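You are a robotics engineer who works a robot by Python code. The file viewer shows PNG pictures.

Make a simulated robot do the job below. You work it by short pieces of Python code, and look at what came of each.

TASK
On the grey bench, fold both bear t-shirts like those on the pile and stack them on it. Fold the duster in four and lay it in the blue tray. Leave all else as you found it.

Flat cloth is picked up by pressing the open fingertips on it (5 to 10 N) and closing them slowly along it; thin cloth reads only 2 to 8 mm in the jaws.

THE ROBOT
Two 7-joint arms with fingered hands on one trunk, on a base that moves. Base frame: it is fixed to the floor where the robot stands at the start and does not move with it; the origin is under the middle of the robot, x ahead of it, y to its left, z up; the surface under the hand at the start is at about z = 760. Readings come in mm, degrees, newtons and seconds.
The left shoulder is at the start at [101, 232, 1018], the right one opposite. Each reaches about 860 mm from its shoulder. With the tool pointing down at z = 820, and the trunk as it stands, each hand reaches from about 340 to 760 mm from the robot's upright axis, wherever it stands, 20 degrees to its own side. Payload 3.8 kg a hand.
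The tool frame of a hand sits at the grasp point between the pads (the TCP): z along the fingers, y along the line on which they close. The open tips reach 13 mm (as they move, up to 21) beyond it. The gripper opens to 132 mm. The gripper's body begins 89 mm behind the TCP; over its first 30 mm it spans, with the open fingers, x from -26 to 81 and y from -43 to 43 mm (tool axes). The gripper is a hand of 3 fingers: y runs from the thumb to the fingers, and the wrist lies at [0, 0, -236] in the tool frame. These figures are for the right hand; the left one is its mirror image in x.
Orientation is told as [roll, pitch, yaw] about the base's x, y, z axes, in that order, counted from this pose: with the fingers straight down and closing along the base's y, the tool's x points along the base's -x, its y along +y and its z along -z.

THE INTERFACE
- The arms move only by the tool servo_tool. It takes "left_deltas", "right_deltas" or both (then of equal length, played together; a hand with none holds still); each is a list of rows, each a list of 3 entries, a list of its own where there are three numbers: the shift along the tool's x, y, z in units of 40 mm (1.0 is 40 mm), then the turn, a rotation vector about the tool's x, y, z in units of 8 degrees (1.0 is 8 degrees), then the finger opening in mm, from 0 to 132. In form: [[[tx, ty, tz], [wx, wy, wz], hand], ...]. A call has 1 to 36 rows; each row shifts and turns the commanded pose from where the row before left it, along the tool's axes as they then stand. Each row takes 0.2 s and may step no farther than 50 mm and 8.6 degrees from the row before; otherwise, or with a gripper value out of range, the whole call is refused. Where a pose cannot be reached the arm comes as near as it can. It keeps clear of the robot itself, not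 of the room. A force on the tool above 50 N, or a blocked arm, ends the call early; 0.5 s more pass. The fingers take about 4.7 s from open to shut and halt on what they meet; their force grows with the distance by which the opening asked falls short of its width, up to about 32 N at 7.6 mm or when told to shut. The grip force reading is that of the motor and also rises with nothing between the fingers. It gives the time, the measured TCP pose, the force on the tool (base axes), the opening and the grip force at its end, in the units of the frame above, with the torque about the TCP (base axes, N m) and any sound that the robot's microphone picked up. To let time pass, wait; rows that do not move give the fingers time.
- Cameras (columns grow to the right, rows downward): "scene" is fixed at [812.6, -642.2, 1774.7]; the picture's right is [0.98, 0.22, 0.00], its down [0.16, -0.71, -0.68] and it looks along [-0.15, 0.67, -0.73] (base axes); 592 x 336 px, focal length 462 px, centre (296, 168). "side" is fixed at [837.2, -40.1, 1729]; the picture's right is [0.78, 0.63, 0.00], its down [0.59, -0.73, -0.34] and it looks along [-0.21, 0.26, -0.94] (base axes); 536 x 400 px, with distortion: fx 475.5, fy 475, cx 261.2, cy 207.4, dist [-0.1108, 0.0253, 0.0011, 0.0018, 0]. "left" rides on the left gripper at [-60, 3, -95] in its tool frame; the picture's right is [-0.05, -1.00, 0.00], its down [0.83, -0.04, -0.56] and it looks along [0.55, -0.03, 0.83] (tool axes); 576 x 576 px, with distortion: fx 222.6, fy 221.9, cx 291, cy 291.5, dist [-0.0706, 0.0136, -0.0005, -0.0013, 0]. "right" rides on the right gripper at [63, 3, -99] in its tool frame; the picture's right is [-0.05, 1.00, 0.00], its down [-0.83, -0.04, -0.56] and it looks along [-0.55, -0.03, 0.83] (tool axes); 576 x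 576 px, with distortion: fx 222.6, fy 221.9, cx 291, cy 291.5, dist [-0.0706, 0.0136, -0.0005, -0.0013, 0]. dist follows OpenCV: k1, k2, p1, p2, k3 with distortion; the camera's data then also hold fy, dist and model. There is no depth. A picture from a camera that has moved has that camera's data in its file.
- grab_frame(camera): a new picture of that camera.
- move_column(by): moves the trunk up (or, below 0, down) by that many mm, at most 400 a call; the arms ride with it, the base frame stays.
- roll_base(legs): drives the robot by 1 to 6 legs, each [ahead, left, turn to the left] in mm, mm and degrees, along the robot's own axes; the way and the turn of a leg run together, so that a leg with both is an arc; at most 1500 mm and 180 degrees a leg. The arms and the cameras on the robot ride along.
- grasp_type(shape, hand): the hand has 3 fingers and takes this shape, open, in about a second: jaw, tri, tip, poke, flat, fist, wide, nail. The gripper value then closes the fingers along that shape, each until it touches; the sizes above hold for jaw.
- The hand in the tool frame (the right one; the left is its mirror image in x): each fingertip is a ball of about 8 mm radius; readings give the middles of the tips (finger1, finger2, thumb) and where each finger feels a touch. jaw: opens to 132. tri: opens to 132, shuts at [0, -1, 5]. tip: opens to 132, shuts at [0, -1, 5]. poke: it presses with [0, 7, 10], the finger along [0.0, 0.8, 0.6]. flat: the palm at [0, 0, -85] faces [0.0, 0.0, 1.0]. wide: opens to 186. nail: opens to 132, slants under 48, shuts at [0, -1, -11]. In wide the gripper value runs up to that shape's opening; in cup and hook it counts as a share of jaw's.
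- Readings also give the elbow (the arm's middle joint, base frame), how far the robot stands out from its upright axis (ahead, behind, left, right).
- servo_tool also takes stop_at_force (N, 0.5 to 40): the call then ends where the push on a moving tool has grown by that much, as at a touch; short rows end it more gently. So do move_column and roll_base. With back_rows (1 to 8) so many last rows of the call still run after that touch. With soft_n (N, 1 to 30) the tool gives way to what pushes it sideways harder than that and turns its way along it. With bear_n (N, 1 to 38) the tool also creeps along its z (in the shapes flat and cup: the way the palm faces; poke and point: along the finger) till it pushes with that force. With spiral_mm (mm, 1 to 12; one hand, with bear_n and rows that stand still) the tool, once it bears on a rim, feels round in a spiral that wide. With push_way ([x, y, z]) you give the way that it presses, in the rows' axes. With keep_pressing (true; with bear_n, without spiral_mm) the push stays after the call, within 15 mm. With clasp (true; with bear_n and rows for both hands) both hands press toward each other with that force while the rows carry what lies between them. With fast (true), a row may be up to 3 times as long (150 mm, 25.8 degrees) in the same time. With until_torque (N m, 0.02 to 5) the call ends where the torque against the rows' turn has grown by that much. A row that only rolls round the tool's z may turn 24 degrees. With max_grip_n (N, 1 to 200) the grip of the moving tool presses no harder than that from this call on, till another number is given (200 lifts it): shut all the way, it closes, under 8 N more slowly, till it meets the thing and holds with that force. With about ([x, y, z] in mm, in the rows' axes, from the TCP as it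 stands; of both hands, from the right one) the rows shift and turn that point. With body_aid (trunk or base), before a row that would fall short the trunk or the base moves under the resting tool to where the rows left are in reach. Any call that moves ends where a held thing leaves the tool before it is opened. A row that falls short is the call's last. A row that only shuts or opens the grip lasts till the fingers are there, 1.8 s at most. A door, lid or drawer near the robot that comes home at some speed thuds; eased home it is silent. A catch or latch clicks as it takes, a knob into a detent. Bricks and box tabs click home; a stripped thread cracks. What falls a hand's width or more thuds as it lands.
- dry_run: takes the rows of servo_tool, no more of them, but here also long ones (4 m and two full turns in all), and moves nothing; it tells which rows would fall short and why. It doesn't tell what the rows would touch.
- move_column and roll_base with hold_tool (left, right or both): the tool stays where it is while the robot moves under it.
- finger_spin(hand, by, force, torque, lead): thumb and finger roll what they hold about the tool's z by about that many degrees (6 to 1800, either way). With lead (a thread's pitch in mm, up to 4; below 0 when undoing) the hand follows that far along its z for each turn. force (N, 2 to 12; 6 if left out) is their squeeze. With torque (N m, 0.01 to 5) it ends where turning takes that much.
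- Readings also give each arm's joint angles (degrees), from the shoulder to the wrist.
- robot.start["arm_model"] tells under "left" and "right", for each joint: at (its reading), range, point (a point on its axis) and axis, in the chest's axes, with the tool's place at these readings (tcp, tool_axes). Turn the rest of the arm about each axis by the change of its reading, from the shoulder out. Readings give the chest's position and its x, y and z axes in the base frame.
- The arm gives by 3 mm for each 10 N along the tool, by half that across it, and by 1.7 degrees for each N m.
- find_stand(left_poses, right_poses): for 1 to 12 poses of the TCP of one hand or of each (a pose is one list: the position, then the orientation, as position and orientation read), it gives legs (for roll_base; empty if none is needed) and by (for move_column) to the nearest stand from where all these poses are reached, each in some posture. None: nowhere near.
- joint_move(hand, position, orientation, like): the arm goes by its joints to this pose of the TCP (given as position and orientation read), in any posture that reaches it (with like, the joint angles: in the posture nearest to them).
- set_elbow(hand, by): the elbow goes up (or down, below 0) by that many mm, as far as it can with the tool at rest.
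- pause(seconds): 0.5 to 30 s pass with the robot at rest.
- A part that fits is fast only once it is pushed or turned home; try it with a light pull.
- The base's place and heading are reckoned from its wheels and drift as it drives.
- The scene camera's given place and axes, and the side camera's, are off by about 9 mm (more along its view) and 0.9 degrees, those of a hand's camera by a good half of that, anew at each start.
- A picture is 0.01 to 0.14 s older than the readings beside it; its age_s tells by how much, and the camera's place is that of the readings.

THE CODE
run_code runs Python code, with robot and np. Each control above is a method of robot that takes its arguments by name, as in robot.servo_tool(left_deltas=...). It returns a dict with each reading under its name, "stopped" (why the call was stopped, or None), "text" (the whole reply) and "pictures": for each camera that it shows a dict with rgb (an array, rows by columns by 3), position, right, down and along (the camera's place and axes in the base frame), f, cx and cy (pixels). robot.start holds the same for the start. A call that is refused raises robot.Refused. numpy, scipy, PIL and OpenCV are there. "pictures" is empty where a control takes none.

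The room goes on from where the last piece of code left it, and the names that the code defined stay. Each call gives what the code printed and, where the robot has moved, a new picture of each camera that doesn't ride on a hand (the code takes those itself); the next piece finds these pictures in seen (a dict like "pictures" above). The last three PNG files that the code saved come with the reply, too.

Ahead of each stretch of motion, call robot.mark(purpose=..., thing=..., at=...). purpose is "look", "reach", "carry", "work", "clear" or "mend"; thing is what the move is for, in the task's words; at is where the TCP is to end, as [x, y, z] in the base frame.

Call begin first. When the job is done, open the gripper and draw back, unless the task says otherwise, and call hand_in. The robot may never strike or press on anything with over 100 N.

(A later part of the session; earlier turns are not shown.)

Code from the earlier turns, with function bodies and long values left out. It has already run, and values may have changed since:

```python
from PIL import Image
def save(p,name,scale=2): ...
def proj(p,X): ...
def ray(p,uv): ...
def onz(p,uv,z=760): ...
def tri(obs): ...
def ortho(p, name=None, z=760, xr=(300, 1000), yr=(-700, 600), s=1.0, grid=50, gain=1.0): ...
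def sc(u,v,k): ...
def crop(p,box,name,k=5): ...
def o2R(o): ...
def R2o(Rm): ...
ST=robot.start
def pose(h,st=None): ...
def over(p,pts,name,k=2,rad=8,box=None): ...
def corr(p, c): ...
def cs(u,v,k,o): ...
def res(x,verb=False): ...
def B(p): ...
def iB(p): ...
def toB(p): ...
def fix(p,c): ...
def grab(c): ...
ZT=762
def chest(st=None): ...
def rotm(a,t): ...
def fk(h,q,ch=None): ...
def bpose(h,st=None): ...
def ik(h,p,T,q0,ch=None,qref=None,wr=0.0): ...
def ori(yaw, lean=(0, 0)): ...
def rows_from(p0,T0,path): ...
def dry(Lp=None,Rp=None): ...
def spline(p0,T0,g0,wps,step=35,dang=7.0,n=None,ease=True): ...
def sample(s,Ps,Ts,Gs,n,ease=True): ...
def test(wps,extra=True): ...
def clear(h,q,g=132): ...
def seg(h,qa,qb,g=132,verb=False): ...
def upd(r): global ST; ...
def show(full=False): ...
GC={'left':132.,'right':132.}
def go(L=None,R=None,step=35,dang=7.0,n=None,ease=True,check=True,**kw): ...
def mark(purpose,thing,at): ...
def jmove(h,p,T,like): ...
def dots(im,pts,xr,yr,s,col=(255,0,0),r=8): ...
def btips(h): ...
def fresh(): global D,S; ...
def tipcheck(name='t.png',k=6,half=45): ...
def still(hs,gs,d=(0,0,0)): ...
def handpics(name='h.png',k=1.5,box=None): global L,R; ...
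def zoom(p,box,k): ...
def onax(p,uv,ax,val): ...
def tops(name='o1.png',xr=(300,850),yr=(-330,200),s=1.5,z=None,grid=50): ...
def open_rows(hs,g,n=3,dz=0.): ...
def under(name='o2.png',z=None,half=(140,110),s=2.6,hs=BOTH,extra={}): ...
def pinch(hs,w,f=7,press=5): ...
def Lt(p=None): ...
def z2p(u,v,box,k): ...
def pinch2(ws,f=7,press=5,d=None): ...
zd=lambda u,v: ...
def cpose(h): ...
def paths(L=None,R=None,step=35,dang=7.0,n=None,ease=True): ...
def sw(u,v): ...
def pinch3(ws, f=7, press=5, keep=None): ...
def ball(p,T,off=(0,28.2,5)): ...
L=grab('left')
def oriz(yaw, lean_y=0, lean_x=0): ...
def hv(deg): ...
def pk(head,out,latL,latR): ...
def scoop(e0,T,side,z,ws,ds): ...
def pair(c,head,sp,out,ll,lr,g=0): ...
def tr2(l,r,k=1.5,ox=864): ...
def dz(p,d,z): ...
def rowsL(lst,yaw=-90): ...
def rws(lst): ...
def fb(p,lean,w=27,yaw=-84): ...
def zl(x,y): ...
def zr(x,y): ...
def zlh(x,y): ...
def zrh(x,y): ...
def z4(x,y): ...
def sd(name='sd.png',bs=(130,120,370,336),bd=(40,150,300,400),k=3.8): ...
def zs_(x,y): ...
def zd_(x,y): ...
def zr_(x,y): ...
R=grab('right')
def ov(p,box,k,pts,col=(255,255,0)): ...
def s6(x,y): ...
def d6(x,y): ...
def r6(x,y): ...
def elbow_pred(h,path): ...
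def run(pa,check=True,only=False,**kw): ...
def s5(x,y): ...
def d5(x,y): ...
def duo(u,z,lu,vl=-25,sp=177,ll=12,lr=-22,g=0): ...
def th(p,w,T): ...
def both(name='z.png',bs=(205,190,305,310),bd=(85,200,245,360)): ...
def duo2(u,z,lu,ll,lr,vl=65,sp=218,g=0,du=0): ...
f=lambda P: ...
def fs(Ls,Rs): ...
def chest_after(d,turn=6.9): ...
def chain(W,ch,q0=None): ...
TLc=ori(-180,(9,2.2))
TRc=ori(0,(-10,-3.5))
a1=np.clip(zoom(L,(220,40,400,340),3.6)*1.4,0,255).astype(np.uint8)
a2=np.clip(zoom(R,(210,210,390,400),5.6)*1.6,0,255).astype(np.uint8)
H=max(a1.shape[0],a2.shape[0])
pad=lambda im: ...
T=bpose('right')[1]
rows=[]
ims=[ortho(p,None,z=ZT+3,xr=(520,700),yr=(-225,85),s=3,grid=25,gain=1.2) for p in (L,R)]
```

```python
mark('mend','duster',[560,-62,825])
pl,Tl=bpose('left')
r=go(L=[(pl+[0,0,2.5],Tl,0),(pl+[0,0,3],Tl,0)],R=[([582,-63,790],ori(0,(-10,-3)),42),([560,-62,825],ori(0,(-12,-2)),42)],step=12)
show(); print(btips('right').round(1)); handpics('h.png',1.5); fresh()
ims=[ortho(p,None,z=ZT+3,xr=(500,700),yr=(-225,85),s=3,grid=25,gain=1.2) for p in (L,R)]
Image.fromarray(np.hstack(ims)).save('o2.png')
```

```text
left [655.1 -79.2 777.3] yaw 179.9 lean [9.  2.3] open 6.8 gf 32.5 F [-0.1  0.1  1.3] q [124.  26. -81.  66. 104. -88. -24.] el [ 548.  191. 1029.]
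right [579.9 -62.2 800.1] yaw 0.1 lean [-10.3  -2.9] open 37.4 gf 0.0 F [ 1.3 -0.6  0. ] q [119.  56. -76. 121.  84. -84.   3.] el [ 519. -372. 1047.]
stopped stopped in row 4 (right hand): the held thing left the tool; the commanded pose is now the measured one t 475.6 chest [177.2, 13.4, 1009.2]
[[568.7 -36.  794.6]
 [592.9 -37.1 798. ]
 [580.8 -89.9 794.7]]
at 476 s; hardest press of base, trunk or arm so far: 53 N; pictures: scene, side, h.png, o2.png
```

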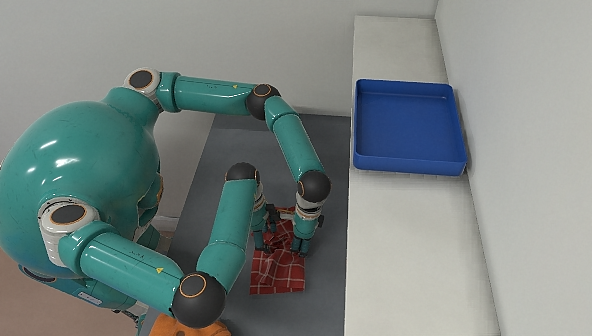

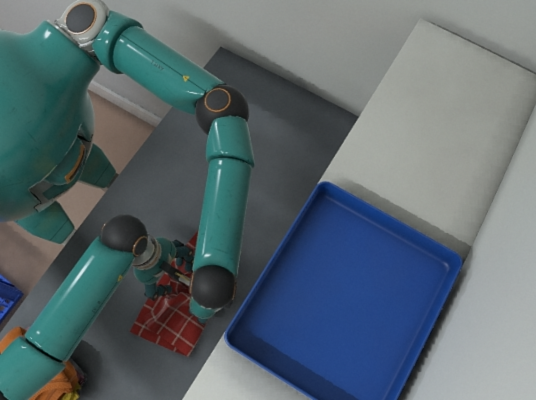

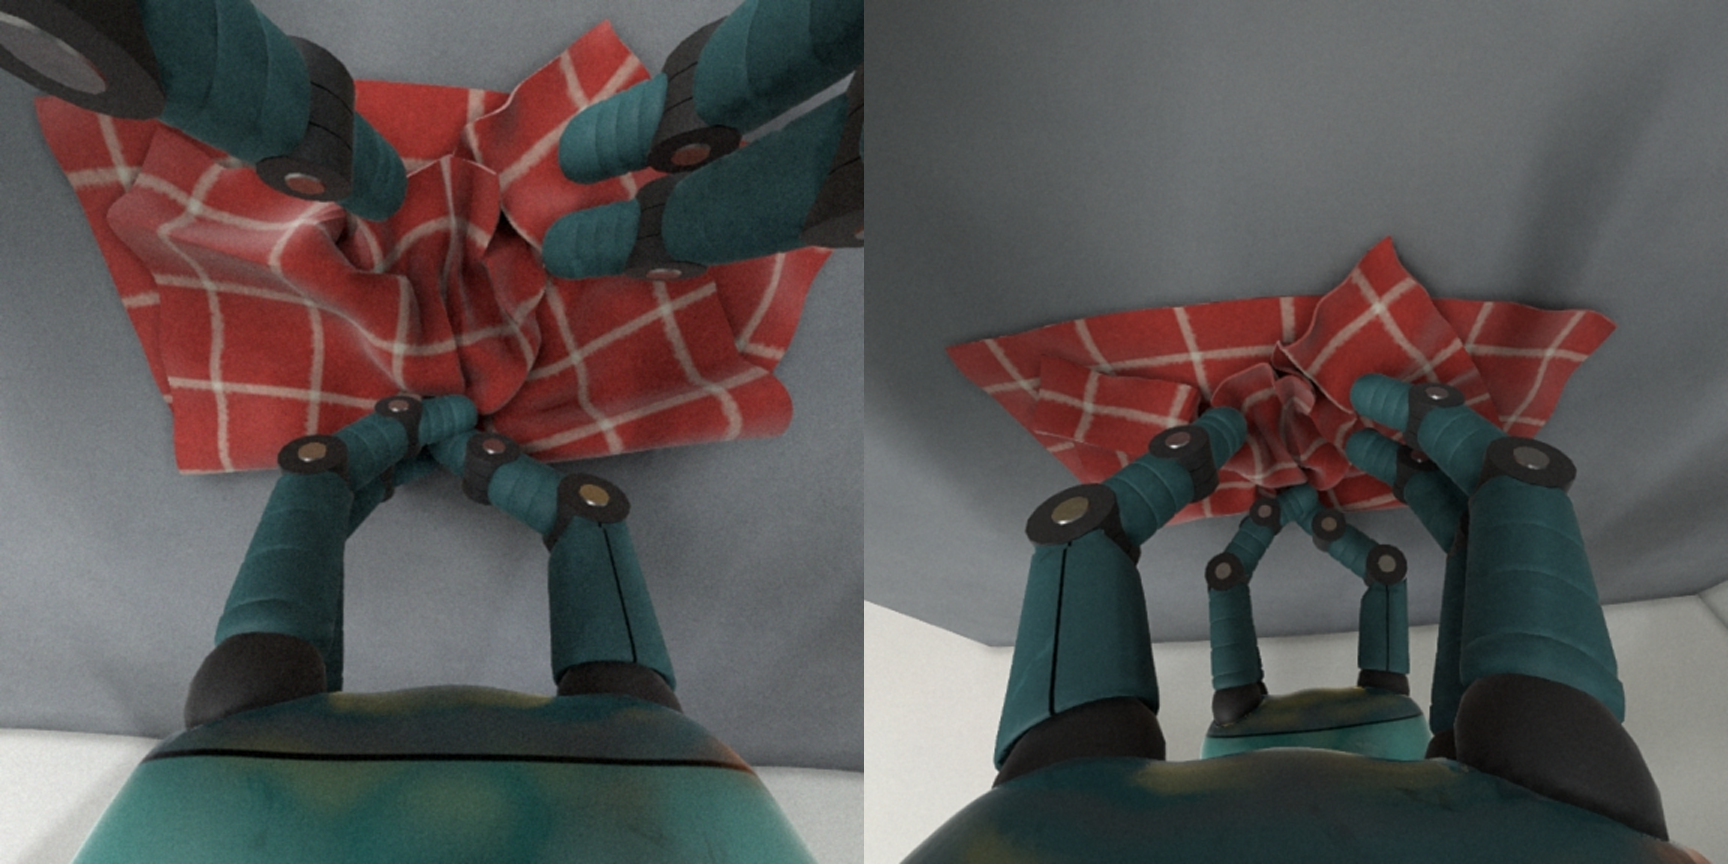

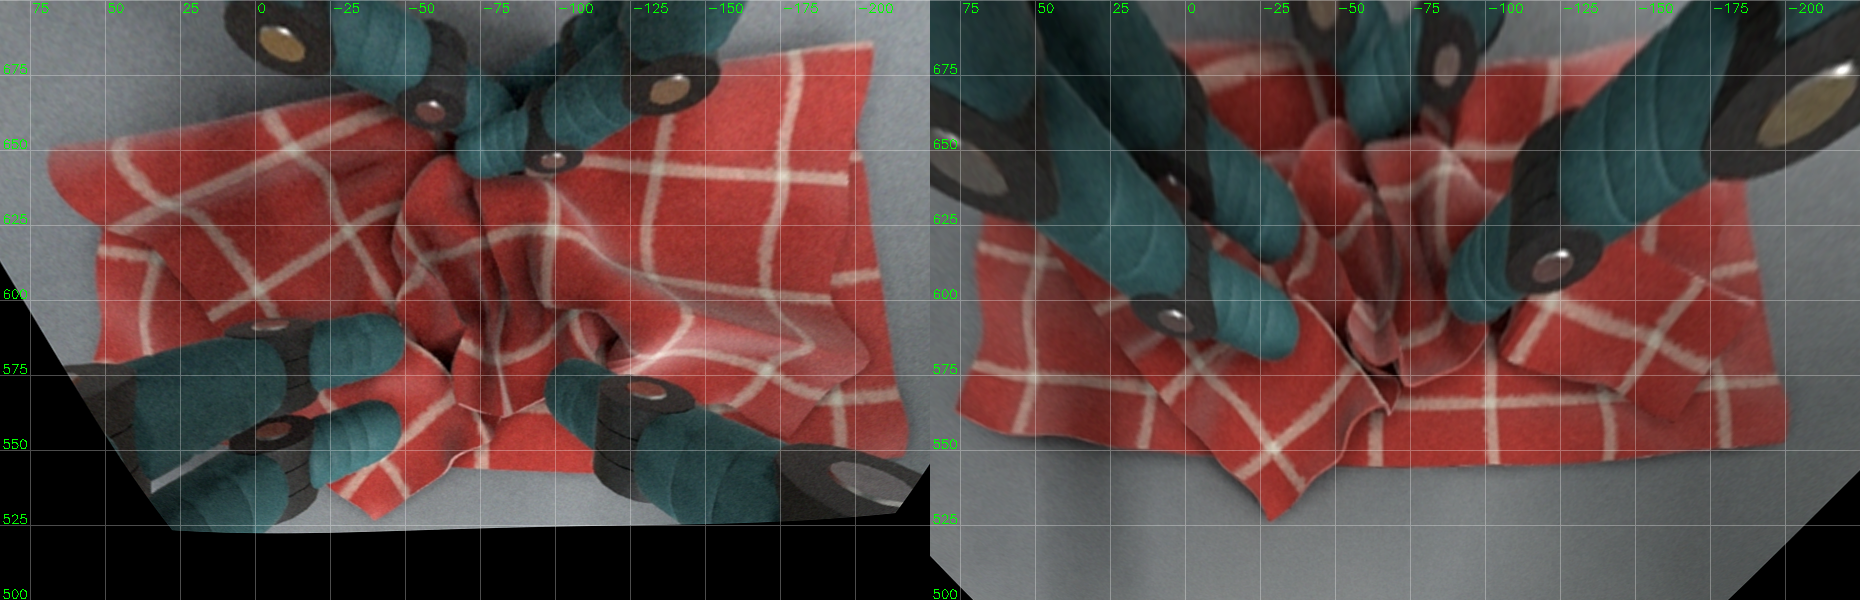

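```python
TLe=ori(-95,(-20,8)); TRe=ori(0,(-4,-27))
Lp=[([655,-79,792],ori(-180,(9,2)),3),([652,-72,818],ori(-172,(8,4)),14),([625,-50,828],ori(-140,(-2,8)),27),th([566,-34,800],32,ori(-105,(-16,8))),th([558,-34,784],32,TLe),th([557,-34,772.3],32,TLe)]
Rp=[([576,-68,816],ori(0,(-11,-5)),36),([572,-100,826],ori(0,(-10,-14)),32),([574,-128,818],ori(0,(-7,-22)),30),th([578,-158,796],30,TRe),th([578,-158,783],30,TRe),th([578,-158,772.3],30,TRe)]
go(L=Lp,R=Rp,step=20,only=True)
mark('mend','duster',Rp[-1][0])
r=go(L=Lp,R=Rp,step=20)
show(); print(btips('left').round(1),btips('right').round(1)); handpics('h.png',1.5)
ims=[dots(ortho(p,None,z=ZT+3,xr=(500,700),yr=(-225,85),s=3,grid=25,gain=1.2),btips(h),(500,700),(-225,85),3) for h,p in (('left',L),('right',R))]
Image.fromarray(np.hstack(ims)).save('o2.png')
```

```text
dry ok 17 rows
left [578.7 -34.6 785.7] yaw -94.0 lean [-20.1   7.8] open 30.2 gf 0.0 F [-1.4  0.7  3.9] q [129.  45. -90. 122.  72. -74. 105.] el [ 538.  285. 1077.]
right [ 577.2 -137.9  787.4] yaw 1.0 lean [ -4.2 -26.9] open 30.0 gf 0.1 F [ 2.  -1.6  1.3] q [ 99.  83. -67. 125.  99. -58. -26.] el [ 415. -504. 1027.]
stopped None t 480.0 chest [176.9, 13.4, 1009.8]
[[602.3 -48.6 790.1]
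 [603.9 -25.  788.9]
 [557.3 -33.  773.6]] [[ 565.1 -113.9  793.4]
 [ 589.  -115.7  794.6]
 [ 578.1 -156.2  773.1]]
at 480 s; hardest press of base, trunk or arm so far: 53 N; pictures: scene, side, h.png, o2.png
```

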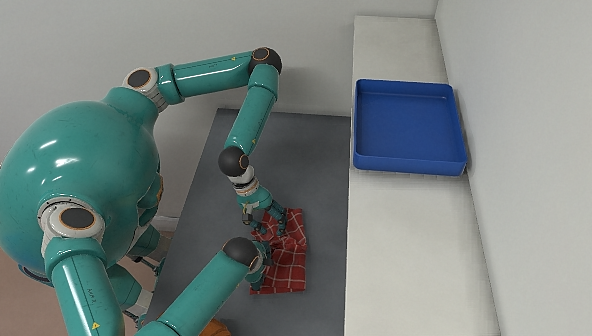

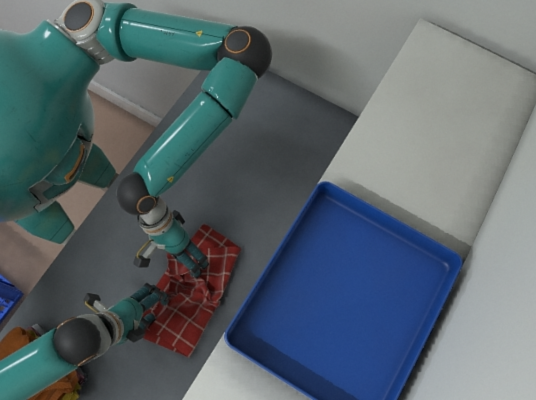

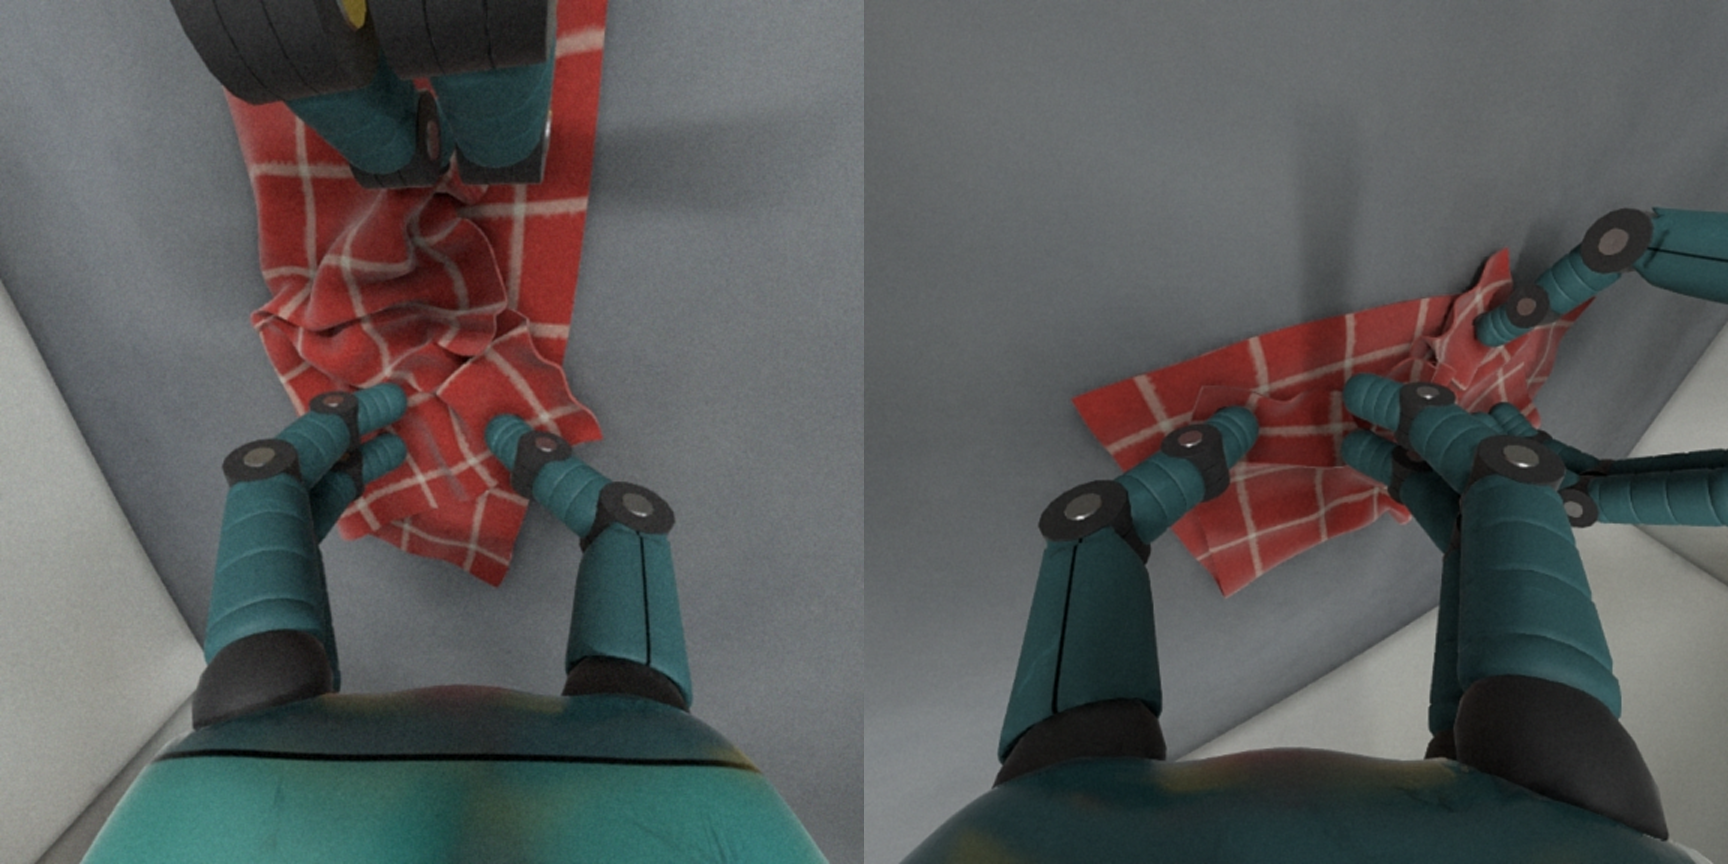

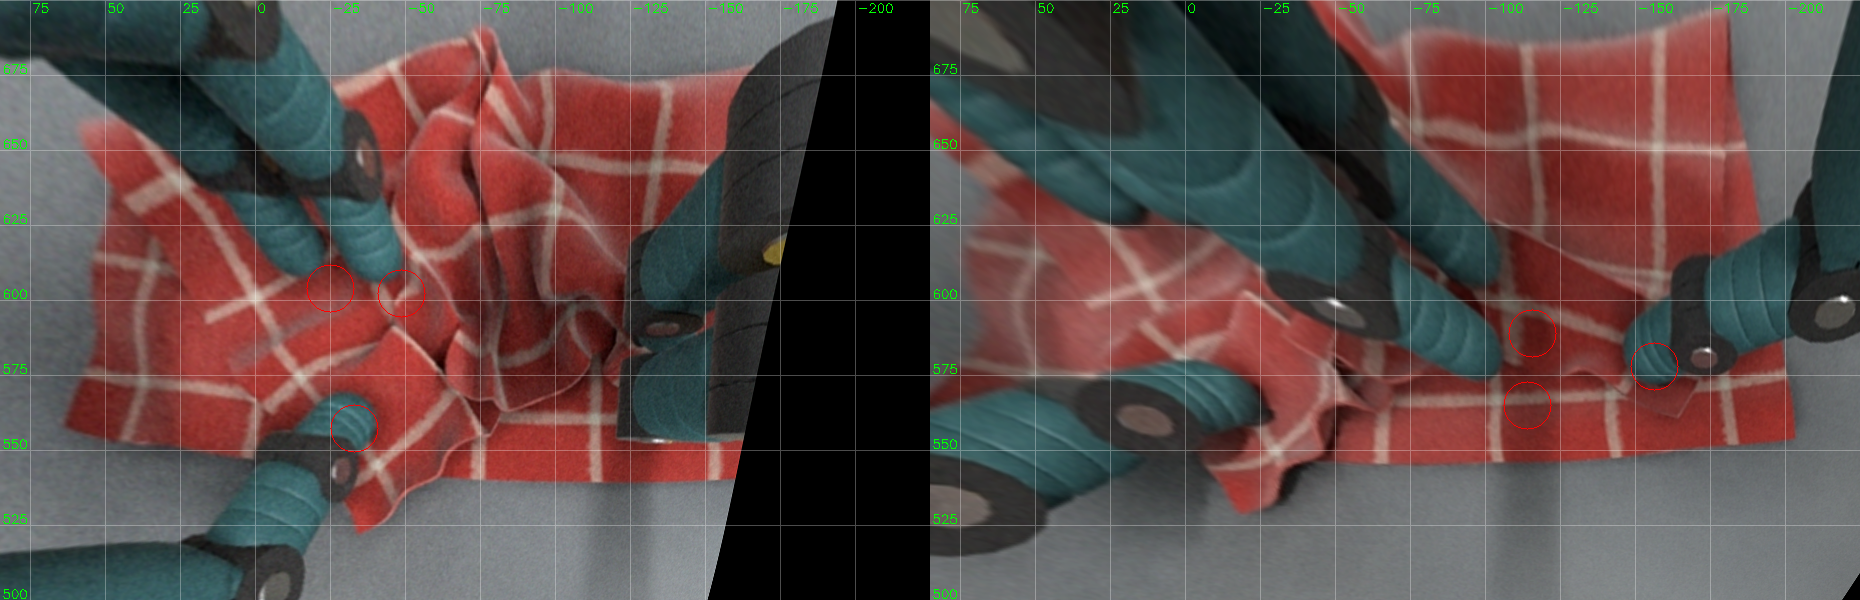

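```python
Lp=[th([563,-15,772.7],32,TLe),th([573,15,772.5],32,TLe),th([579,39,772.4],32,TLe)]
Rp=[th([576,-162,772.2],30,TRe),th([572,-170,772.2],30,TRe),th([567,-179,772.2],30,TRe)]
mark('mend','duster',Lp[-1][0])
r=go(L=Lp,R=Rp,step=8)
show(); print(btips('left').round(1),btips('right').round(1)); handpics('h.png',1.5); fresh(); tops('o1.png',xr=(450,750),yr=(-260,130),s=2.4)
def dview(xr=(500,720),yr=(-225,105),s=2.9,z=ZT+3,name='o2.png'):
    ims=[dots(ortho(p,None,z=z,xr=xr,yr=yr,s=s,grid=25,gain=1.2),btips(h),xr,yr,s) for h,p in (('left',L),('right',R))]
    Image.fromarray(np.hstack(ims)).save(name)
dview()
```

```text
left [600.   37.1 786.2] yaw -93.9 lean [-19.6   8. ] open 30.7 gf 0.0 F [-0.4 -1.4  3.7] q [126.  59. -90. 126.  72. -71.  96.] el [ 514.  361. 1075.]
right [ 567.5 -160.   787.6] yaw 1.3 lean [ -3.6 -27.1] open 31.2 gf 0.0 F [2.  0.8 2.7] q [ 97.  87. -66. 127. 102. -57. -31.] el [ 394. -518. 1034.]
stopped None t 482.8 chest [177.0, 13.2, 1009.7]
[[623.7  23.2 790.5]
 [625.2  46.7 789.1]
 [578.2  38.5 773.1]] [[ 555.2 -136.1  793.7]
 [ 579.1 -137.7  794.8]
 [ 568.8 -179.3  773.3]]
at 483 s; hardest press of base, trunk or arm so far: 53 N; pictures: scene, side, h.png, o1.png, o2.png
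```

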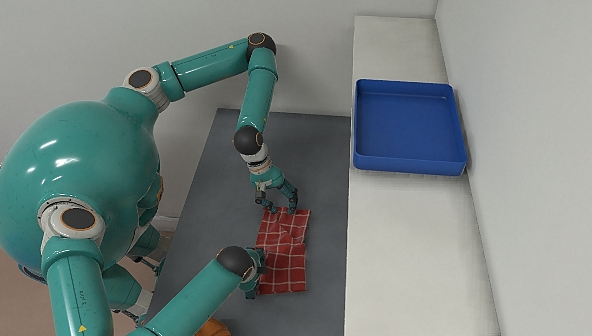

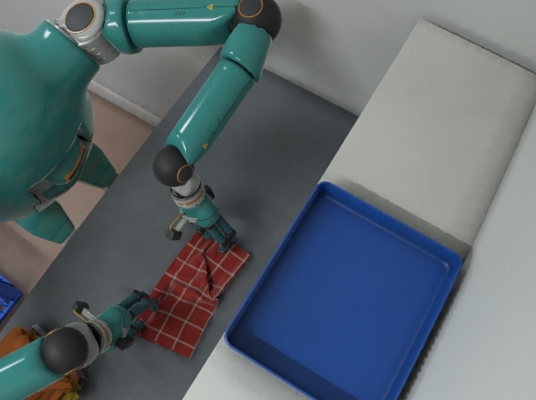

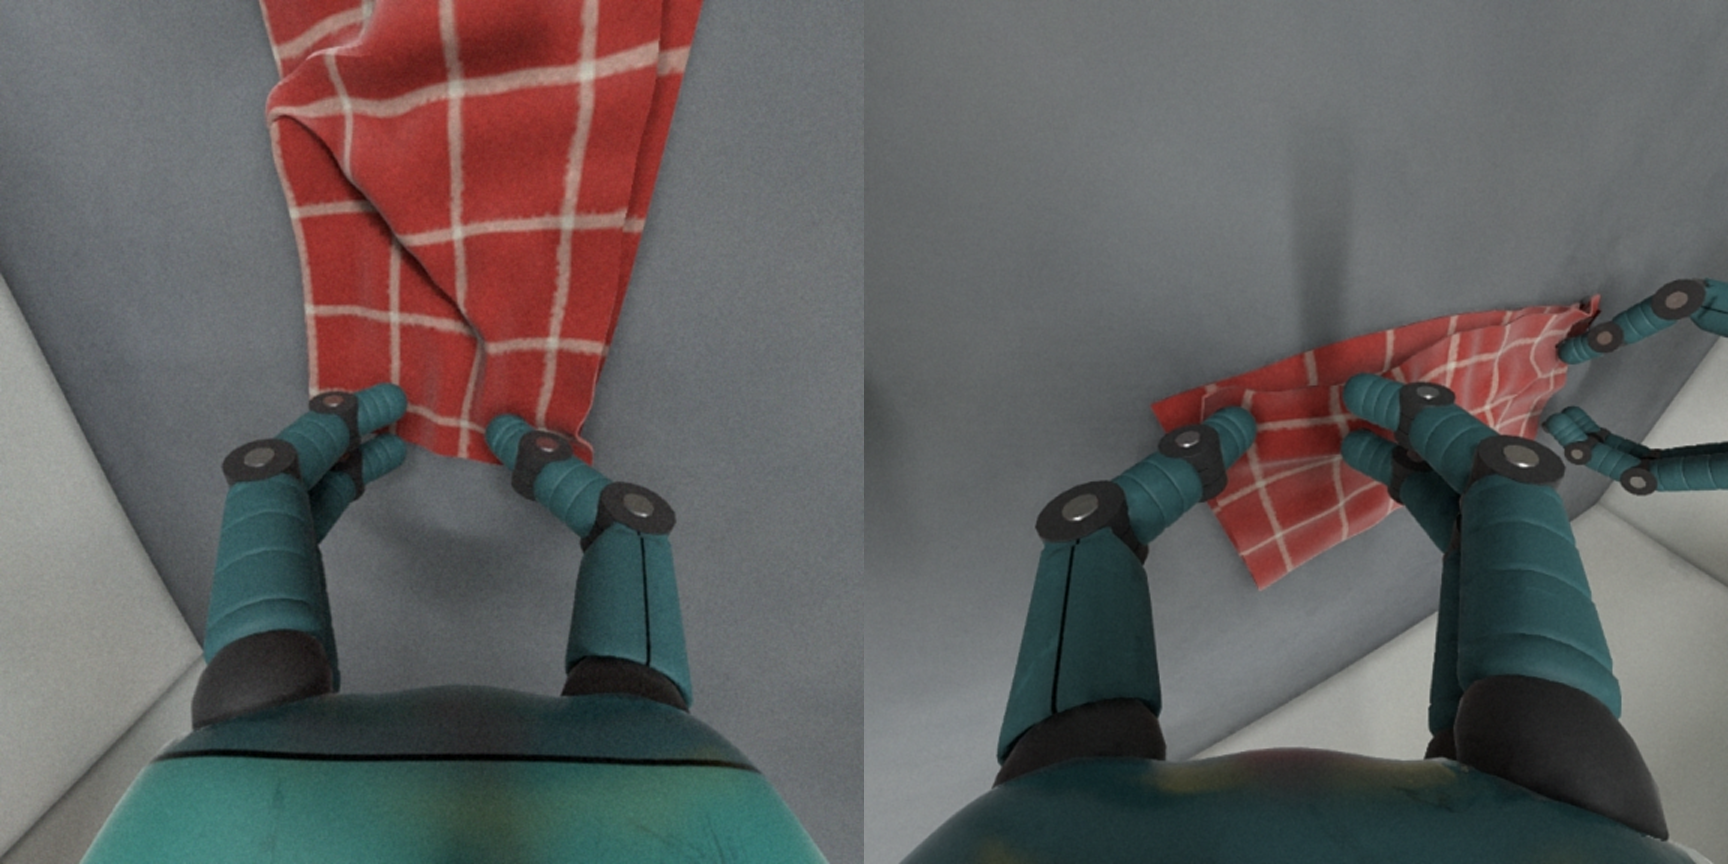

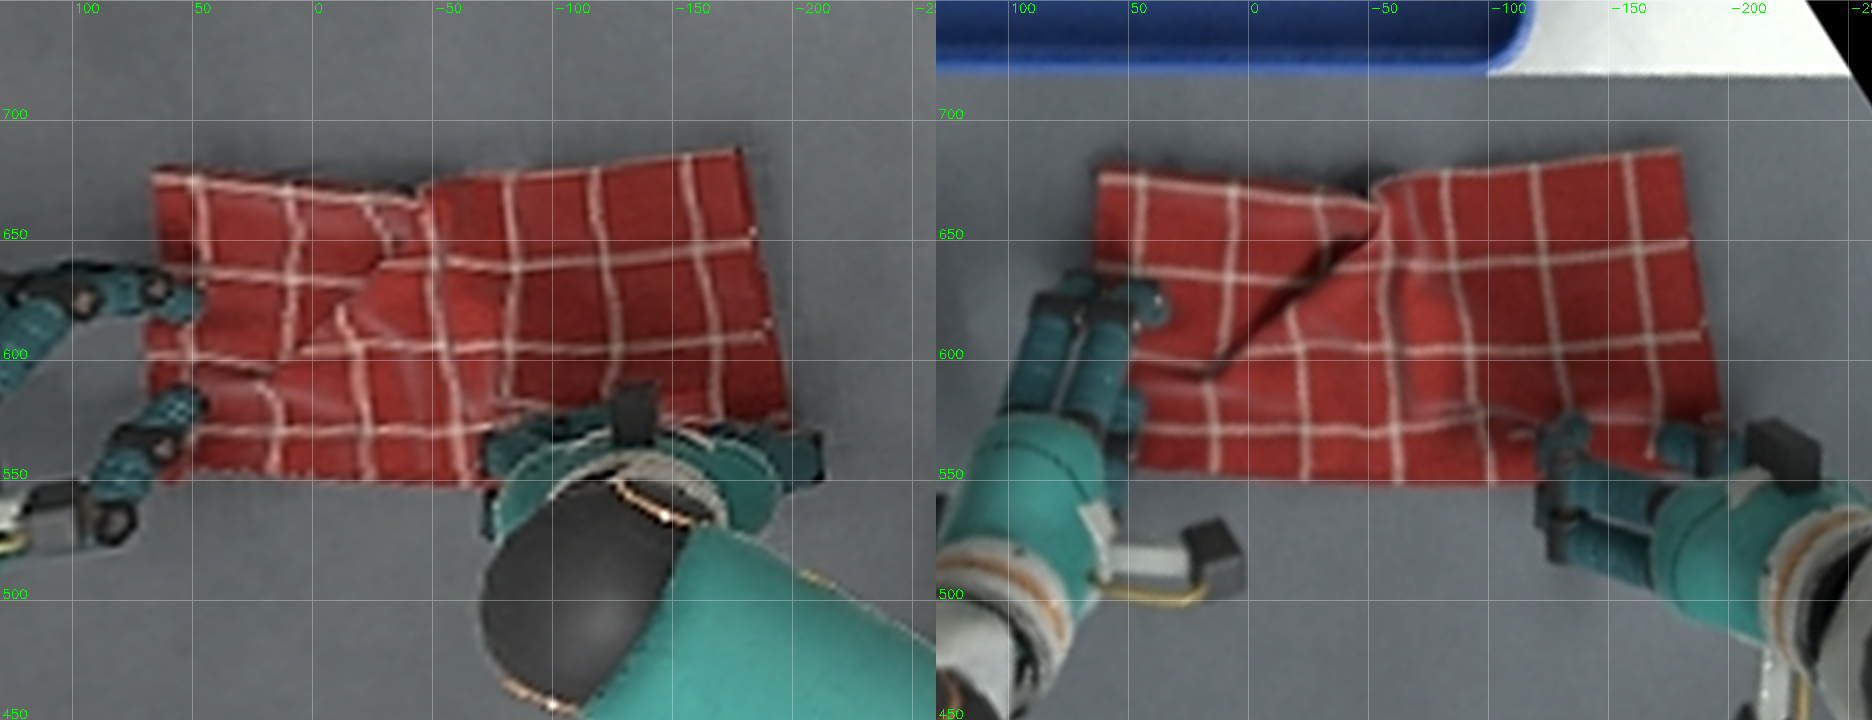

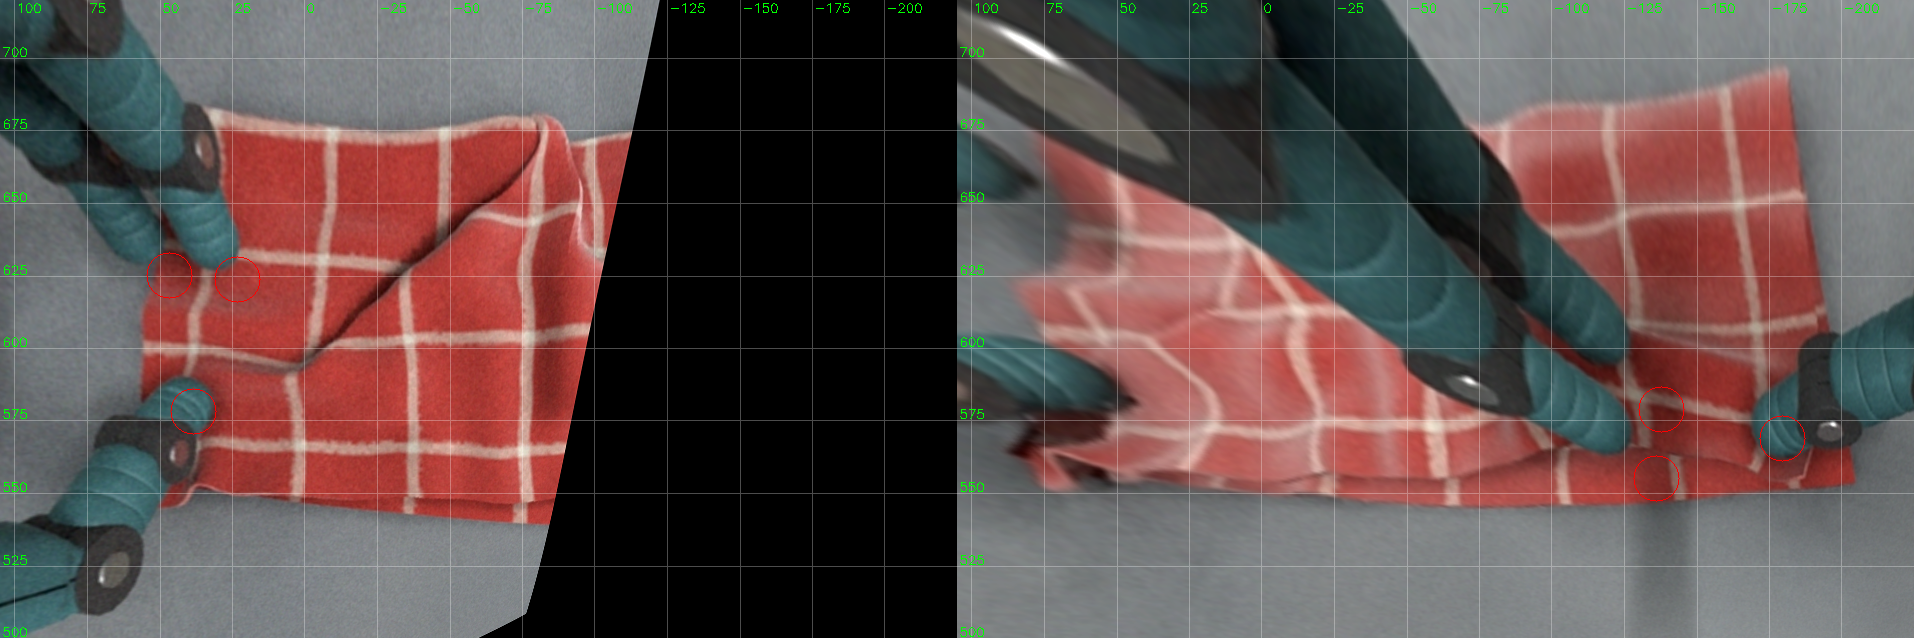

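```python
TRm=ori(0,(0,-2.2))
pl,Tl=bpose('left'); pr,Tr=bpose('right')
Lp=[(pl+[0,0,14],Tl,32),([625,25,822],ori(-112,(-10,8)),36),([665,-5,838],ori(-145,(4,8)),40),([688,-38,836],ori(-172,(13,6)),42)]
Rp=[(pr+[0,0,14],Tr,31),([562,-130,812],ori(0,(-3,-20)),32),([554,-85,805],ori(0,(-1,-8)),34),([552,-65,787],TRm,34)]
go(L=Lp,R=Rp,step=20,only=True)
mark('reach','duster',Rp[-1][0])
r=go(L=Lp,R=Rp,step=20)
show(); print(btips('left').round(1),btips('right').round(1)); handpics('h.png',1.5); dview(z=ZT+2)
```

```text
dry ok 15 rows
left [688.1 -37.8 837. ] yaw -171.2 lean [13.  6.] open 40.3 gf 0.1 F [-0.2  0.2  0.4] q [126.  31. -79.  58. 111. -94. -26.] el [ 548.  214. 1053.]
right [552.6 -65.4 786.5] yaw -0.2 lean [ 0.3 -2.2] open 33.1 gf 0.1 F [ 1.  -0.4 -0.2] q [117.  55. -76. 118.  93. -85.  -1.] el [ 520. -371. 1035.]
stopped None t 486.2 chest [176.8, 13.4, 1010.3]
[[679.9 -67.3 836.3]
 [703.  -65.5 830.5]
 [682.2  -8.7 830.6]] [[540.9 -39.7 781.7]
 [565.5 -39.3 782.2]
 [552.2 -91.  781.1]]
at 486 s; hardest press of base, trunk or arm so far: 53 N; pictures: scene, side, h.png, o2.png
```

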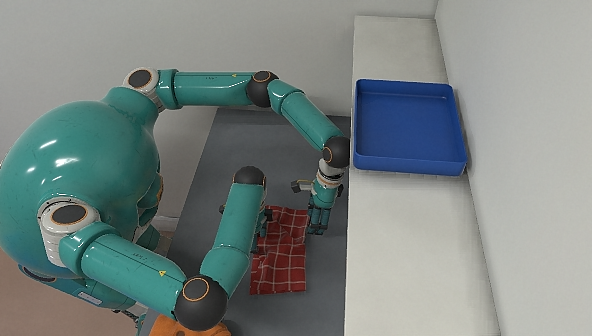

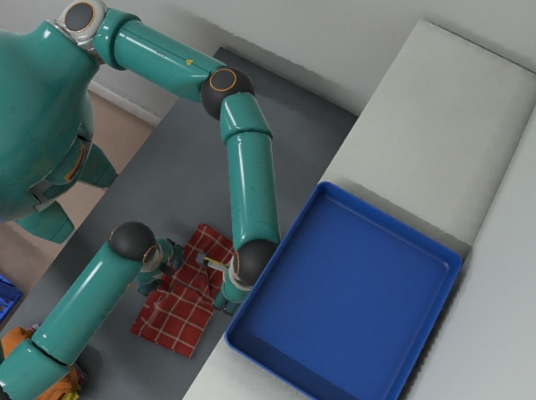

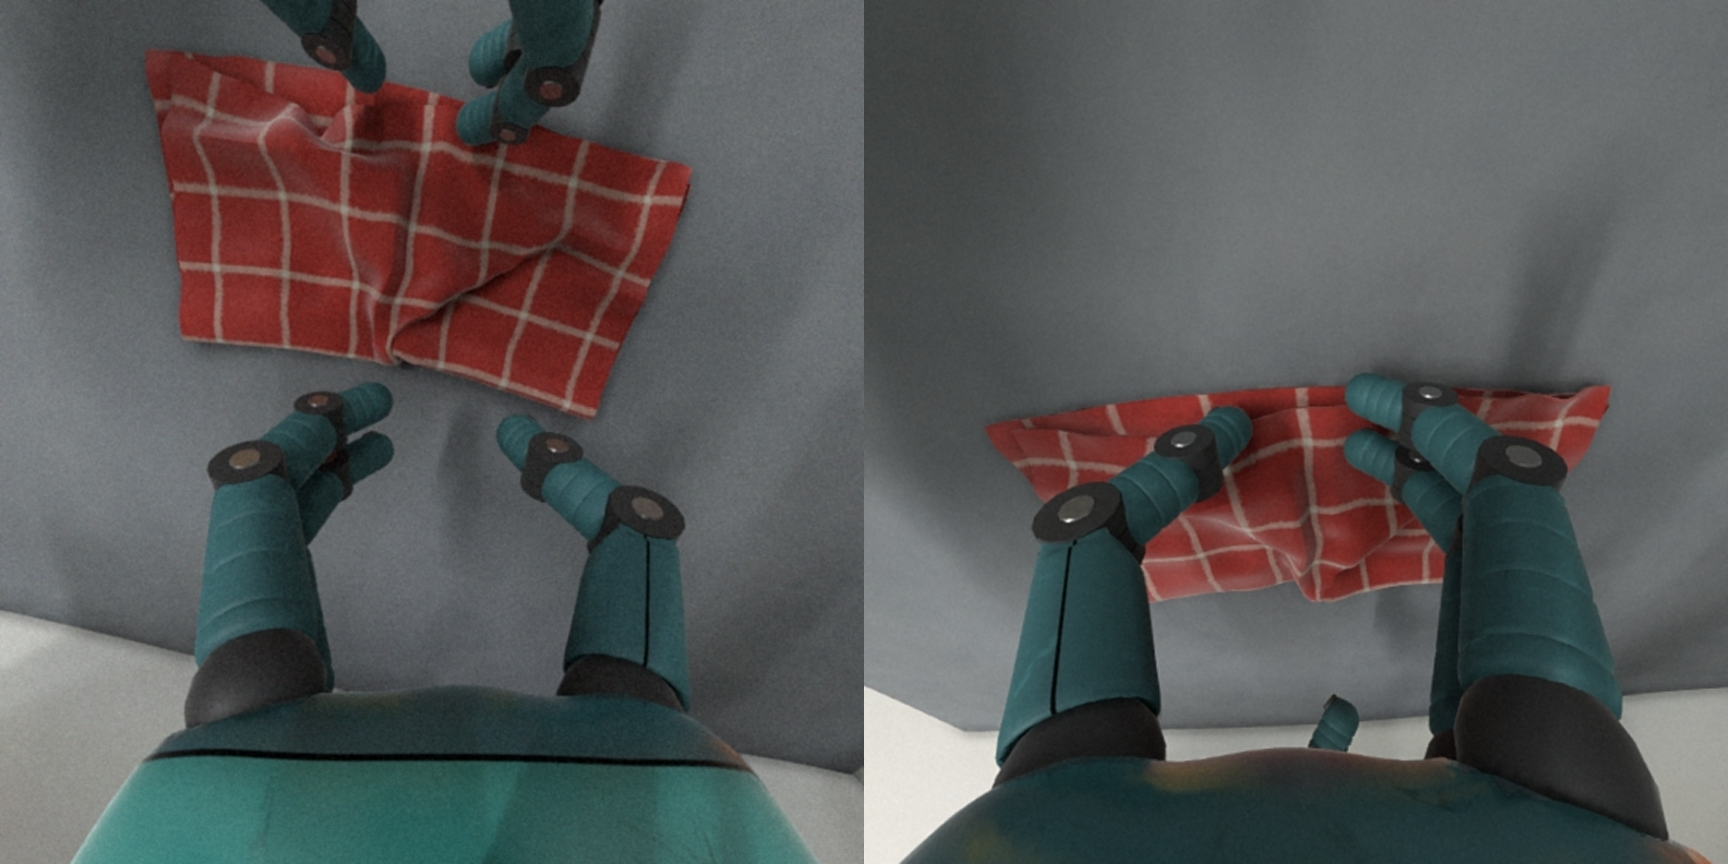

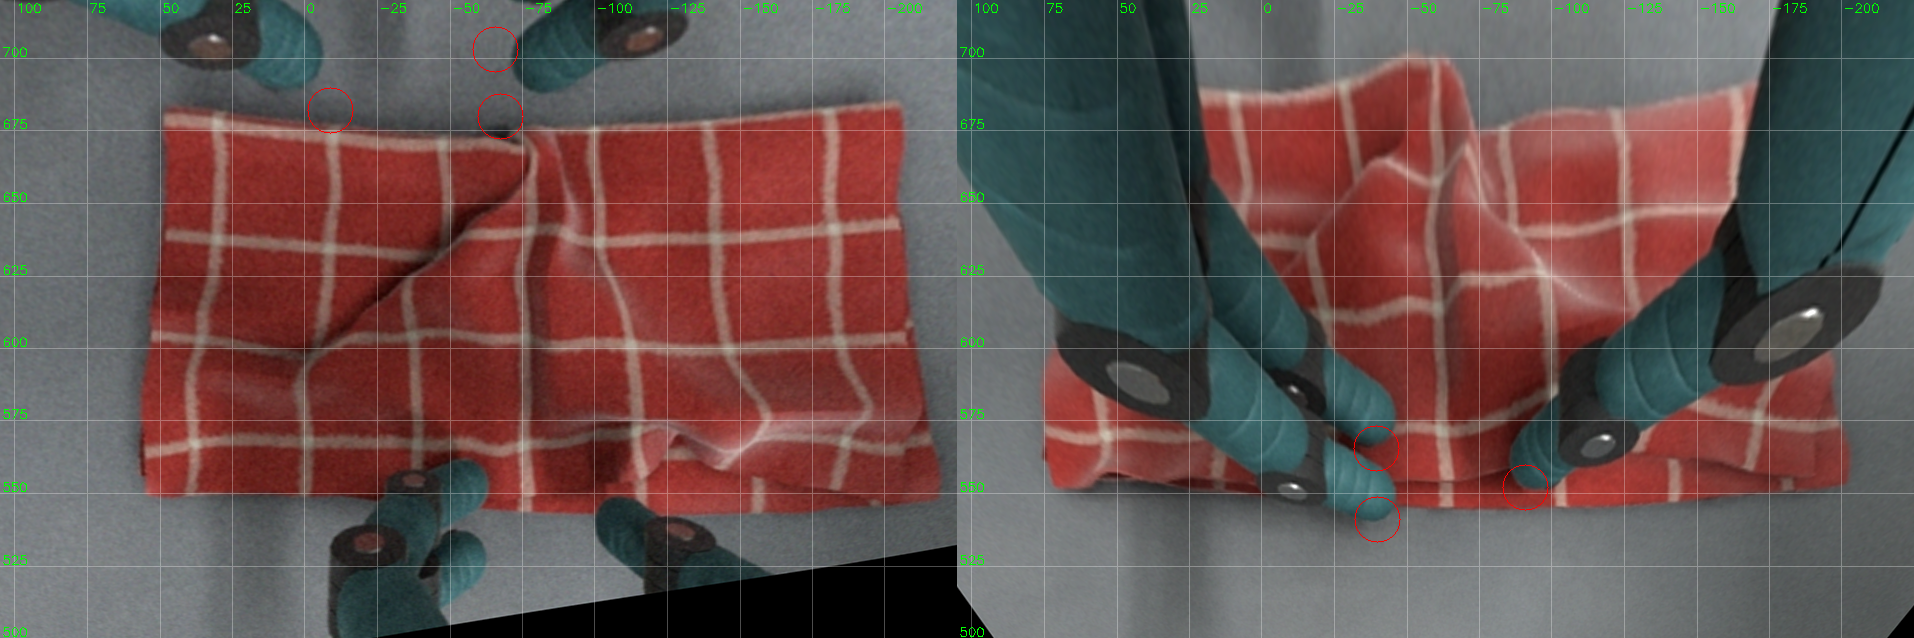

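```python
mark('reach','duster',[552,-45,775])
r=go(R=[([552,-64,778.5],TRm,34)],n=2)
r=pinch3({'right':34},f=7,press=4,keep={'right':np.array([0,1.,0])})
show(); print(btips('right').round(1)); handpics('h.png',1.5); dview(z=ZT+2)
```

```text
left [688.  -37.7 836.9] yaw -171.1 lean [13.   5.9] open 40.3 gf 0.1 F [-0.1  0.1  0.4] q [126.  31. -79.  59. 111. -94. -26.] el [ 548.  215. 1053.]
right [552.7 -49.4 772.3] yaw 0.0 lean [-0.3 -2.1] open 5.3 gf 31.5 F [ 0.7 -4.1  7.7] q [116.  51. -76. 117.  90. -85.   1.] el [ 527. -355. 1025.]
stopped None t 489.8 chest [176.5, 13.3, 1010.3]
[[541.1 -49.4 771.4]
 [565.5 -46.9 771.4]
 [552.6 -50.8 772.9]]
at 490 s; hardest press of base, trunk or arm so far: 53 N; pictures: scene, side, h.png, o2.png
```

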